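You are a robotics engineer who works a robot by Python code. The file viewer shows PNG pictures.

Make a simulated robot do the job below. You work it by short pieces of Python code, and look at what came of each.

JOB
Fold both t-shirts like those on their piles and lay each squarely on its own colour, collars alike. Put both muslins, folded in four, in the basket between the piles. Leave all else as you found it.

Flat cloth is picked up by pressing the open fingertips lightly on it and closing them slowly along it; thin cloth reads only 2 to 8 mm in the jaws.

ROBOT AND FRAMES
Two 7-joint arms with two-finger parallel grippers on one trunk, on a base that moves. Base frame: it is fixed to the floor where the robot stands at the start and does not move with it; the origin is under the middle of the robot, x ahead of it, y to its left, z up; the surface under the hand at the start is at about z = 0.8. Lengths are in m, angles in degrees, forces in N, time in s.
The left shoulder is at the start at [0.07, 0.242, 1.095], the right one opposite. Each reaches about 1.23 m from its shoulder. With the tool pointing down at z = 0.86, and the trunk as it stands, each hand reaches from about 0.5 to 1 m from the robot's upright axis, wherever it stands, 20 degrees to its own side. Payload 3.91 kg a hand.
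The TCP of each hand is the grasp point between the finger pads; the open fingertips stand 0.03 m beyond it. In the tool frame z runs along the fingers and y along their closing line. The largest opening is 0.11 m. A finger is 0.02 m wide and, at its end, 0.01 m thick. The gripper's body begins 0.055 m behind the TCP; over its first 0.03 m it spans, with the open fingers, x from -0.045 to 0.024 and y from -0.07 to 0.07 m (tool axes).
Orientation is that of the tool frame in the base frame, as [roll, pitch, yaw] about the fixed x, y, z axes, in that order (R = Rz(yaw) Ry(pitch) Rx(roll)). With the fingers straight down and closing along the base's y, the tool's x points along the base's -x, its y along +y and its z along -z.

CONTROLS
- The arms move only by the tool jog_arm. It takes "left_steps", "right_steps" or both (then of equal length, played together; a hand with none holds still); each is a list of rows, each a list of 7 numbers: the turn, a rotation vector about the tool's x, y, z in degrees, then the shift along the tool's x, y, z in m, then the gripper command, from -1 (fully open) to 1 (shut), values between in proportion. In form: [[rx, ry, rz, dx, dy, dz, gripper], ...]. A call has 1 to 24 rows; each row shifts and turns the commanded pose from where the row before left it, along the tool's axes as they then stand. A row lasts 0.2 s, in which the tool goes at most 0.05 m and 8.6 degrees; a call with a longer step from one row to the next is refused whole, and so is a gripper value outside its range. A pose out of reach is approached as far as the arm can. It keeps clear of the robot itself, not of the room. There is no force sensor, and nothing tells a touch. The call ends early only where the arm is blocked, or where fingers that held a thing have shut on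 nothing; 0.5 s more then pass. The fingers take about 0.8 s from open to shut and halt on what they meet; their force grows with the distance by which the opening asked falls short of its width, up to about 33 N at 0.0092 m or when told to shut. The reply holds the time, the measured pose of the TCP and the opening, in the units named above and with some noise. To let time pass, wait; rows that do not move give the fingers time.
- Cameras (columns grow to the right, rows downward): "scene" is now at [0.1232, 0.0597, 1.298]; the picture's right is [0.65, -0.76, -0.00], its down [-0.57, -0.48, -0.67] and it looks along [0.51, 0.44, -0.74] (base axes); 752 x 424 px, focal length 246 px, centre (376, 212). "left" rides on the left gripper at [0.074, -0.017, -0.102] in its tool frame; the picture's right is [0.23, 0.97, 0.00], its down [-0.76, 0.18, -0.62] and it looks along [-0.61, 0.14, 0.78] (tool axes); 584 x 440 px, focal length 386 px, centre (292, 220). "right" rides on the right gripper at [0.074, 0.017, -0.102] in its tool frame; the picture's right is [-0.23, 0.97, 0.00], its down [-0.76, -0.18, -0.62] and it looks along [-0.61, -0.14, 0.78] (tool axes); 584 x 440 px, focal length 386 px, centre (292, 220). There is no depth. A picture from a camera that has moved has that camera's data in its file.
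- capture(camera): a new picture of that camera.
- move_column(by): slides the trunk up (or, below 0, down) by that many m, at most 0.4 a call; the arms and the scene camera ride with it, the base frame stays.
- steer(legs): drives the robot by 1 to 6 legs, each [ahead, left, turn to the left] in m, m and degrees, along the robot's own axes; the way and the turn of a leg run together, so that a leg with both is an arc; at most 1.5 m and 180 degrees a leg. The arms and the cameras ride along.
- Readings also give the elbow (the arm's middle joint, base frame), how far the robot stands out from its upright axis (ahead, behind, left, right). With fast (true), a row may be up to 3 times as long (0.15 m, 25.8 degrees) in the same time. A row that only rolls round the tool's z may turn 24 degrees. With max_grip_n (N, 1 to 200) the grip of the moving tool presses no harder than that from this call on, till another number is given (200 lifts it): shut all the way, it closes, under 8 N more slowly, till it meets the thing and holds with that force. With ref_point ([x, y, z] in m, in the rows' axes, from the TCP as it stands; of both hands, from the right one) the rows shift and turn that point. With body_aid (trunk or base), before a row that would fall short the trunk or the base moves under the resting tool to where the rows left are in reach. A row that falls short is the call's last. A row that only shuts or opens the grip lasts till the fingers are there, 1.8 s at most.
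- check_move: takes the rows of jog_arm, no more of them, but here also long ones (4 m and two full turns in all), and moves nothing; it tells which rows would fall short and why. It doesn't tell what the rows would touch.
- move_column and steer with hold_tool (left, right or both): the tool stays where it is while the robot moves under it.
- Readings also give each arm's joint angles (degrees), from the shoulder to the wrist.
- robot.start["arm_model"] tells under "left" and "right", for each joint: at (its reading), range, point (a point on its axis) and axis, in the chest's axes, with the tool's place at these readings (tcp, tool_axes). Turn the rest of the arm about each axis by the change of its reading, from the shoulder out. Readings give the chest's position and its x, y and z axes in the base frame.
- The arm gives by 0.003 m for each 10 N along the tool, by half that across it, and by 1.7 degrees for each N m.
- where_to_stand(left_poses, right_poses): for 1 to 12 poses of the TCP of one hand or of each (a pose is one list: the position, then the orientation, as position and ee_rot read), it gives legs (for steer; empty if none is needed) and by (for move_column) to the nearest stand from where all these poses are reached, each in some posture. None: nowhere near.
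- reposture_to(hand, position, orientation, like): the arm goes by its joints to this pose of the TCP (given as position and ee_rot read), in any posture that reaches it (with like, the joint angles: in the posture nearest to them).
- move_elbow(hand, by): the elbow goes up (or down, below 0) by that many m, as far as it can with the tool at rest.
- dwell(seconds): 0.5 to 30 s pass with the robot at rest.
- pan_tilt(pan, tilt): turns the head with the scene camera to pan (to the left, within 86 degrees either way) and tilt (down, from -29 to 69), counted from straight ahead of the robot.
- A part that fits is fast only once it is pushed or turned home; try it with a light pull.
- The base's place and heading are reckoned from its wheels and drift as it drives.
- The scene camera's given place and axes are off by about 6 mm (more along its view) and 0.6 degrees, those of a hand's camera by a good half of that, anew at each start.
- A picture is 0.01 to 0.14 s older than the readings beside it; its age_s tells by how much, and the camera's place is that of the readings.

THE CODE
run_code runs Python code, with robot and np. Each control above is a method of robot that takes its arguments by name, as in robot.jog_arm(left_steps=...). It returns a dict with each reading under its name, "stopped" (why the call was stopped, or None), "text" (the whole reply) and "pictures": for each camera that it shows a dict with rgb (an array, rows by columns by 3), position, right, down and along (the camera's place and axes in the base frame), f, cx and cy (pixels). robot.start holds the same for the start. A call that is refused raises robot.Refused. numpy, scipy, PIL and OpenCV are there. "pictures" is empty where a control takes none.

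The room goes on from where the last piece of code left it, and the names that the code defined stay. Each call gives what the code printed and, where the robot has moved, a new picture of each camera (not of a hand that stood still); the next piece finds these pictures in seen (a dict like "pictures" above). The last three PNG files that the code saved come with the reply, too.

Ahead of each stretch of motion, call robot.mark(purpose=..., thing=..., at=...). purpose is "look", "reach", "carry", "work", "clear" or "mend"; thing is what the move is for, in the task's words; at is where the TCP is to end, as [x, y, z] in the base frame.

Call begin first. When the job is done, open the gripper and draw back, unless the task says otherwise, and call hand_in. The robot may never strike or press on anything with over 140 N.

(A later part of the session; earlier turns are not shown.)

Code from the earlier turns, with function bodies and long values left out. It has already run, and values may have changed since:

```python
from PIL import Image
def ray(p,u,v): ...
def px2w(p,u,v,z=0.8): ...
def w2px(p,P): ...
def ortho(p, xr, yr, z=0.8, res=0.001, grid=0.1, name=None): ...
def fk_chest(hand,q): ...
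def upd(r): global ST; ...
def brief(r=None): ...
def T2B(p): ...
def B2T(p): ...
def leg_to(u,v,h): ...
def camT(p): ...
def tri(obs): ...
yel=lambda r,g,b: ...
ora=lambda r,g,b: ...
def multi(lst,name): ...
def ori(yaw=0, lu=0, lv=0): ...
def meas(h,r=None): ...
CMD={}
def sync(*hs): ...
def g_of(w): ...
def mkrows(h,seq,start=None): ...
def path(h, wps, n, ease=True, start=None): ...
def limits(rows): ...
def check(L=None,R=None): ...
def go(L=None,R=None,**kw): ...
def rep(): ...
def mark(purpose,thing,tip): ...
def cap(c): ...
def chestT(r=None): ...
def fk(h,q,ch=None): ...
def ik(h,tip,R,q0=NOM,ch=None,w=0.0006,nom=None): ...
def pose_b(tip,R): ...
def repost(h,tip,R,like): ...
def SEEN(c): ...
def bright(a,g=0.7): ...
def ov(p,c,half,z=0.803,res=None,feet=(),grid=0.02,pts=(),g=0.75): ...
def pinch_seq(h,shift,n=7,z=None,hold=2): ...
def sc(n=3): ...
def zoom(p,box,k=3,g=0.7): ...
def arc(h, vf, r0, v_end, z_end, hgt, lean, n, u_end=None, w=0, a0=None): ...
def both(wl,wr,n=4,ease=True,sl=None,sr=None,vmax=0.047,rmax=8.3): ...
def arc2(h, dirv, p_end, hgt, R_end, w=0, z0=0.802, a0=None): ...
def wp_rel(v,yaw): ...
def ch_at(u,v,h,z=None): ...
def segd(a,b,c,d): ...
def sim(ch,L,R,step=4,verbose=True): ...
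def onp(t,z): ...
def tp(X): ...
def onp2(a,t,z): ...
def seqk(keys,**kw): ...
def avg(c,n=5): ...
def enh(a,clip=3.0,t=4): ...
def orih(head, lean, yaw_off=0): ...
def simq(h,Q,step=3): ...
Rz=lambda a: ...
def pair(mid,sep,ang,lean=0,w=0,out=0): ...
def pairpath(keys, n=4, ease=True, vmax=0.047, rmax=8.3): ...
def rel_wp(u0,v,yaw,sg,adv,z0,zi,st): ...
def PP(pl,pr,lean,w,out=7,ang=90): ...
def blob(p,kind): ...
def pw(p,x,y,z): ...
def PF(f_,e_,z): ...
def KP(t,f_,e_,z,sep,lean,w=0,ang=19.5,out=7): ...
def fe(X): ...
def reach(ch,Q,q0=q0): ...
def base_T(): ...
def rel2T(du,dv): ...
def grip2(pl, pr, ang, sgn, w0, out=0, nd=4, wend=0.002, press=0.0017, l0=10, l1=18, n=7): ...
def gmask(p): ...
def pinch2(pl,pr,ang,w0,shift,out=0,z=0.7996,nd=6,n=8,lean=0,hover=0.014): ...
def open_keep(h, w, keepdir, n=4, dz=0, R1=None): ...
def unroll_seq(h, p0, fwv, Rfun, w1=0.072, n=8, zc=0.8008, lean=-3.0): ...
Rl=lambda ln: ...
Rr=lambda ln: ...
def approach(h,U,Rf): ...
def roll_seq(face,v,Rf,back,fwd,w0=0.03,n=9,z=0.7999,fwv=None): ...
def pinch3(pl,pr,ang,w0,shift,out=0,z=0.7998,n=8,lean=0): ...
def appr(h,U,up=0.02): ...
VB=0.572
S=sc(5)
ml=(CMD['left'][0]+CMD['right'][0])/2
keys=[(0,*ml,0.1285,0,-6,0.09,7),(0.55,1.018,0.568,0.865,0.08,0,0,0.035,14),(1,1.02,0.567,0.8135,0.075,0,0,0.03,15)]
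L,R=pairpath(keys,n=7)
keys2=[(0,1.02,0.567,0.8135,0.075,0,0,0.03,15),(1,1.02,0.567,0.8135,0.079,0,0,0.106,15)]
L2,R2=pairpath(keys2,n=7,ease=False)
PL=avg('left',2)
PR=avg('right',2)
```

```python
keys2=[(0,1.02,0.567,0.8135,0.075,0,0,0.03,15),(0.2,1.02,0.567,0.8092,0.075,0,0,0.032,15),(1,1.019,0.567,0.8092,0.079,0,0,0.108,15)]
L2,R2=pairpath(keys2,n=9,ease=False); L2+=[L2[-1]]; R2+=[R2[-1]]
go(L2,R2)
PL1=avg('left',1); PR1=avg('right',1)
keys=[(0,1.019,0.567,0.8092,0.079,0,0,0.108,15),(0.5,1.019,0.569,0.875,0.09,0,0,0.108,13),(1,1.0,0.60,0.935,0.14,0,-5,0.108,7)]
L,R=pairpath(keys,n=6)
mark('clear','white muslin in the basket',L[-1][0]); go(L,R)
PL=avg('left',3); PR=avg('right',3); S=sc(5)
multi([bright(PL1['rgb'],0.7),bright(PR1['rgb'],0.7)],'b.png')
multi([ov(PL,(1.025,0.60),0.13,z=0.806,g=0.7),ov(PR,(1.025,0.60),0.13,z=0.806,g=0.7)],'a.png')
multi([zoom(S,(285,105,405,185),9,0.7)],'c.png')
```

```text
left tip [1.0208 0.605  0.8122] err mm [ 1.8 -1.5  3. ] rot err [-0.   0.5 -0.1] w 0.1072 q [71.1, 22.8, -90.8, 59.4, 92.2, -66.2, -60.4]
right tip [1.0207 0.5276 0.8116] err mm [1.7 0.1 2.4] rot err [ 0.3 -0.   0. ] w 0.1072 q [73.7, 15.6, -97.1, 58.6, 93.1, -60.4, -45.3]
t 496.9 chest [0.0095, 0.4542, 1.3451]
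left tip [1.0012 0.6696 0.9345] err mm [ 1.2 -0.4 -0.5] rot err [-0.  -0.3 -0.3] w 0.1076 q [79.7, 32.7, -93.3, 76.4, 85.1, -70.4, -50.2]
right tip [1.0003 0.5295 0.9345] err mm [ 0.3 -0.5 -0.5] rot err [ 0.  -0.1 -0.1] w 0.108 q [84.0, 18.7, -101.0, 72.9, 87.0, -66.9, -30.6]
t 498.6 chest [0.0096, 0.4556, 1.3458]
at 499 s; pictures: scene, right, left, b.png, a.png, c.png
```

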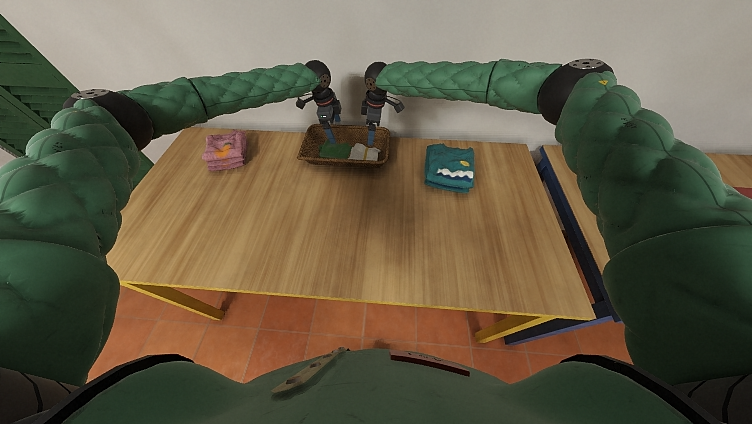

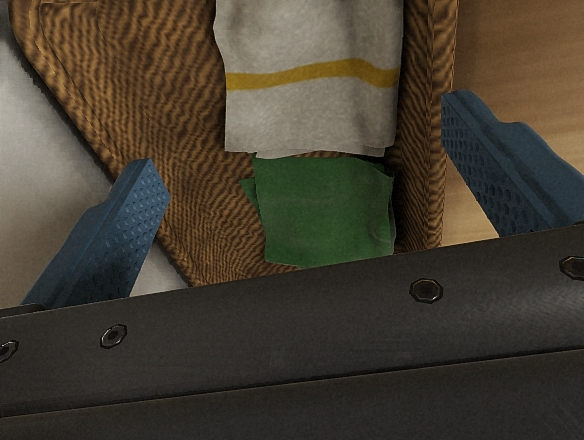

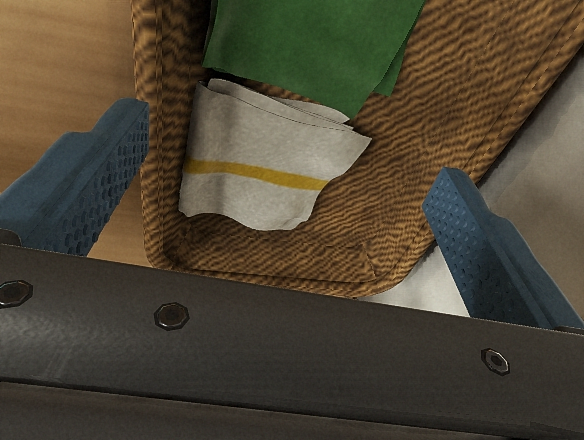

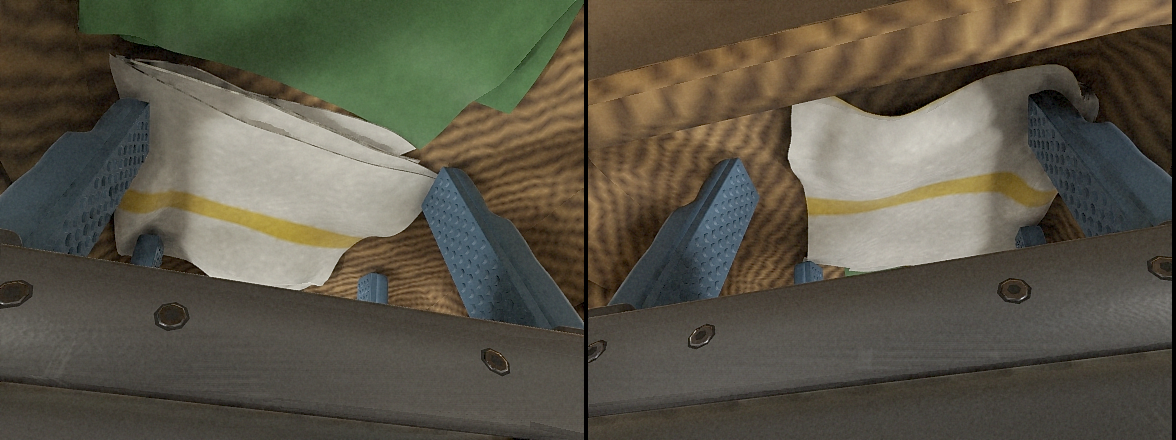

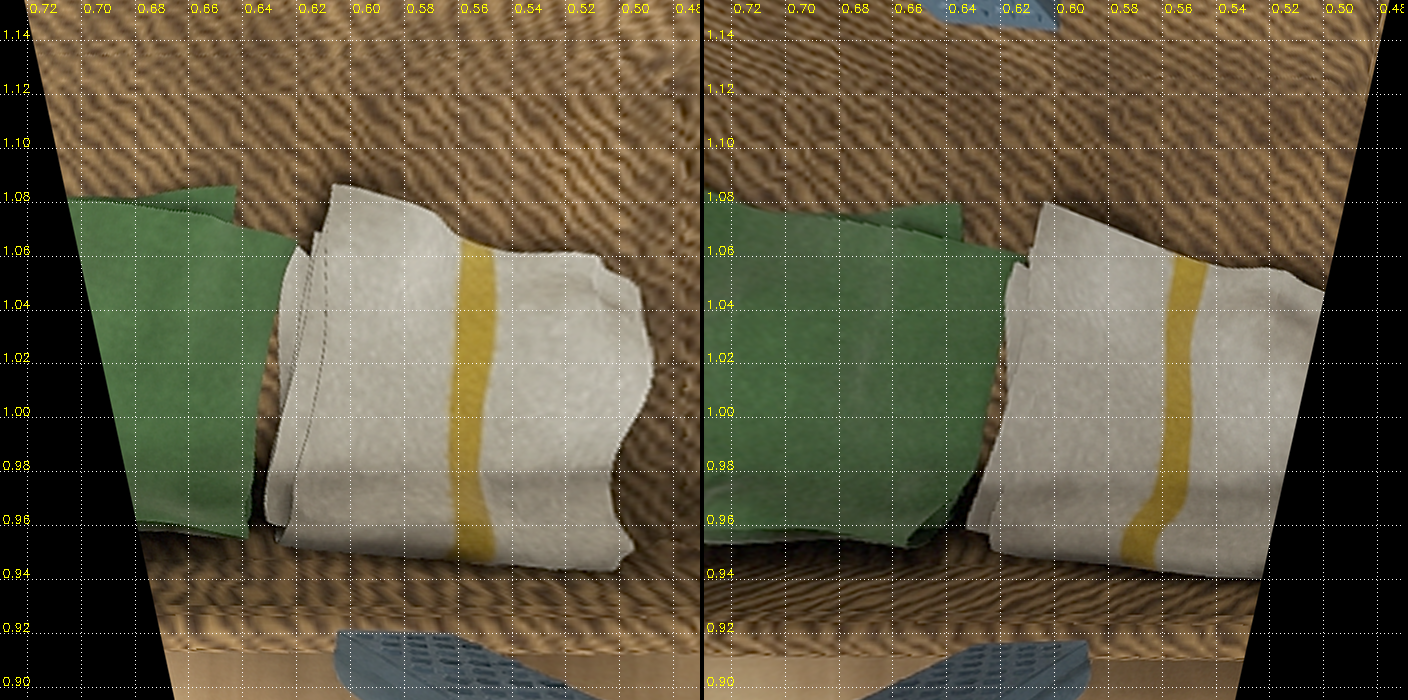

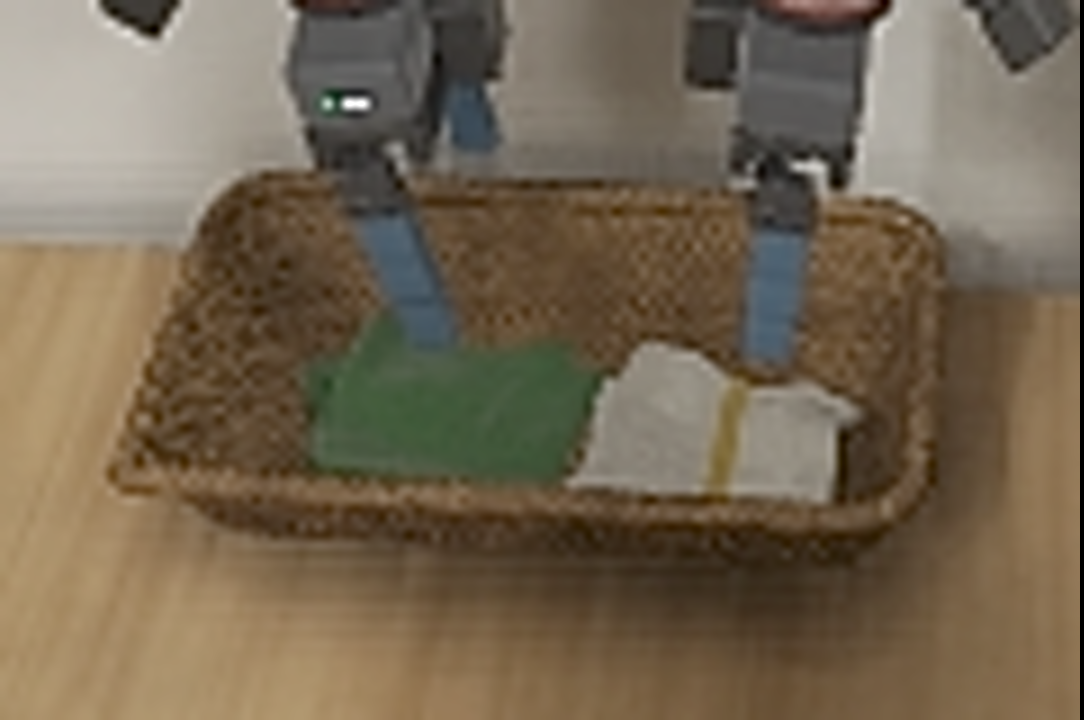

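```python
sync()
ml=(CMD['left'][0]+CMD['right'][0])/2
keys=[(0,*ml,0.14,0,-5,0.108,7),(0.4,0.86,0.56,0.975,0.22,1,-6,0.11,4),(1,0.60,0.48,1.0,0.50,4,-8,0.11,0)]
L,R=pairpath(keys,n=8)
mark('clear','hands back from the basket and the piles',L[-1][0])
if check(L,R): go(L,R)
S=sc(6)
Image.fromarray(zoom(S,(150,90,600,330),3,0.8)).save('a.png')
multi([ov(S,(0.97,0.68),(0.2,0.62),z=0.83,res=0.0008,grid=0.05)],'b.png')
```

```text
left 17 rows, max step [0.039 0.797]
right 17 rows, max step [0.046 0.756]
every row is in reach
left tip [0.5809 0.7287 1.0013] err mm [-1.7 -0.7  1.3] rot err [0.2 0.3 0.2] w 0.1076 q [82.9, 64.5, -100.2, 138.6, 67.4, -79.8, -13.0]
right tip [0.6173 0.2283 0.9998] err mm [-0.1 -2.3 -0.2] rot err [ 0.  -0.3  0.2] w 0.108 q [93.1, 64.0, -111.8, 138.6, 67.6, -74.5, -12.1]
t 503.1 chest [0.0036, 0.4519, 1.3453]
at 503 s; pictures: scene, right, left, a.png, b.png
```

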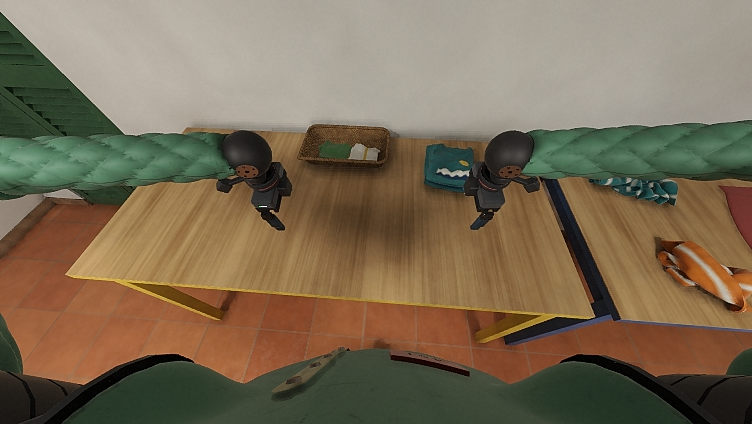

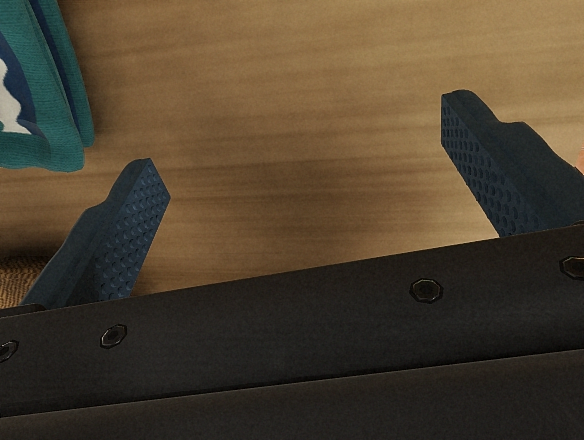

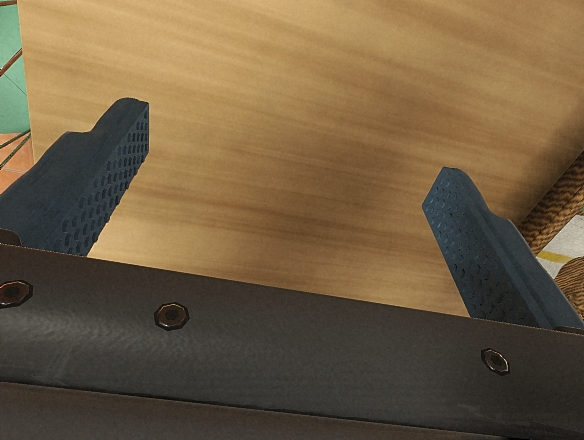

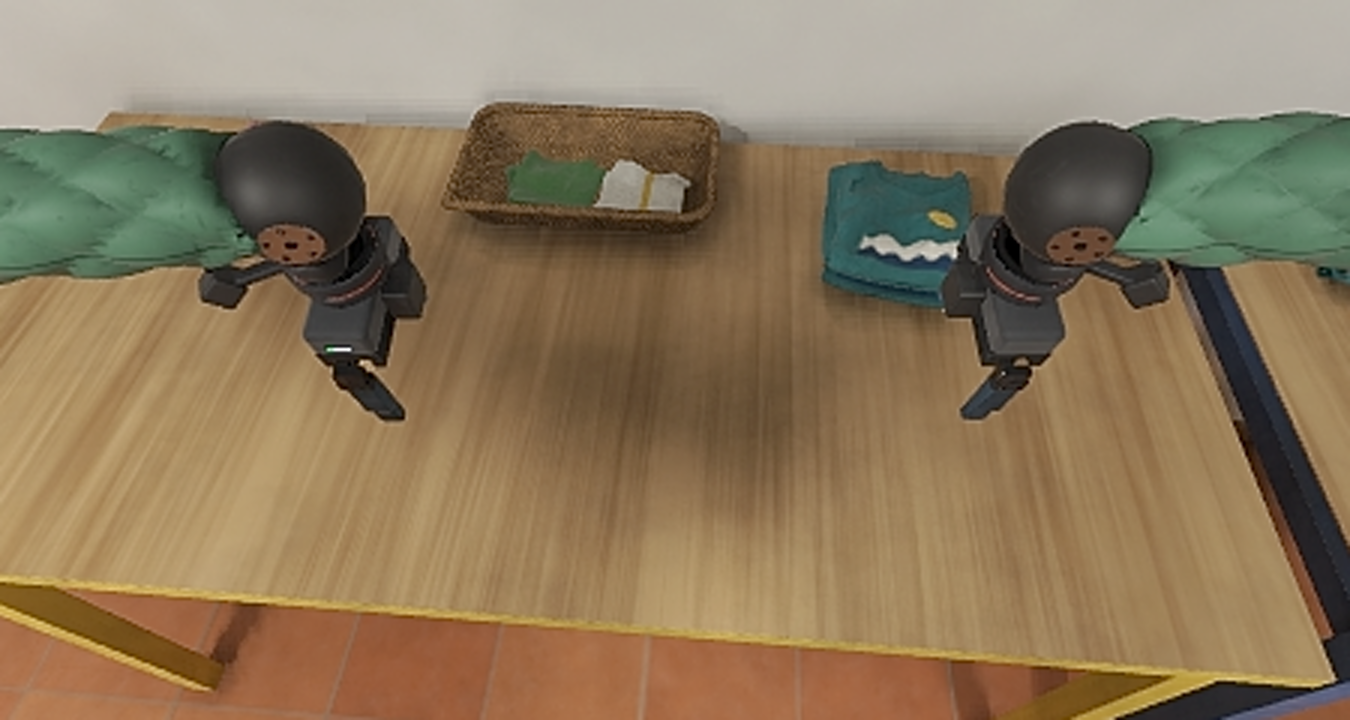

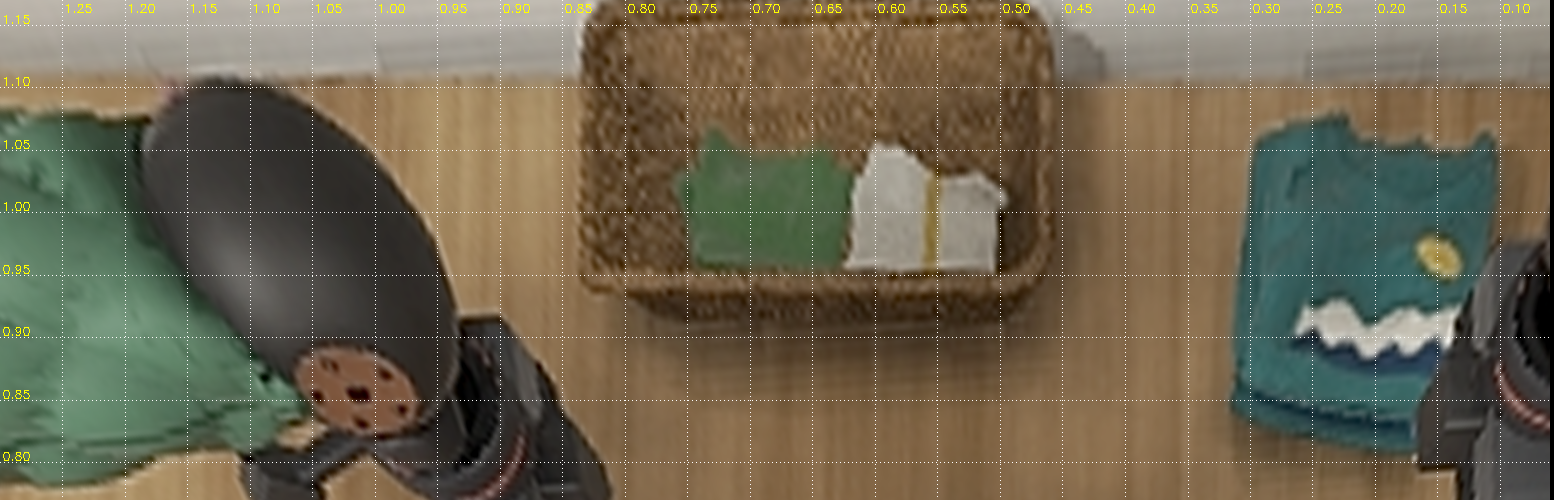

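Request:
hand_in()

```text
Handed in.
```

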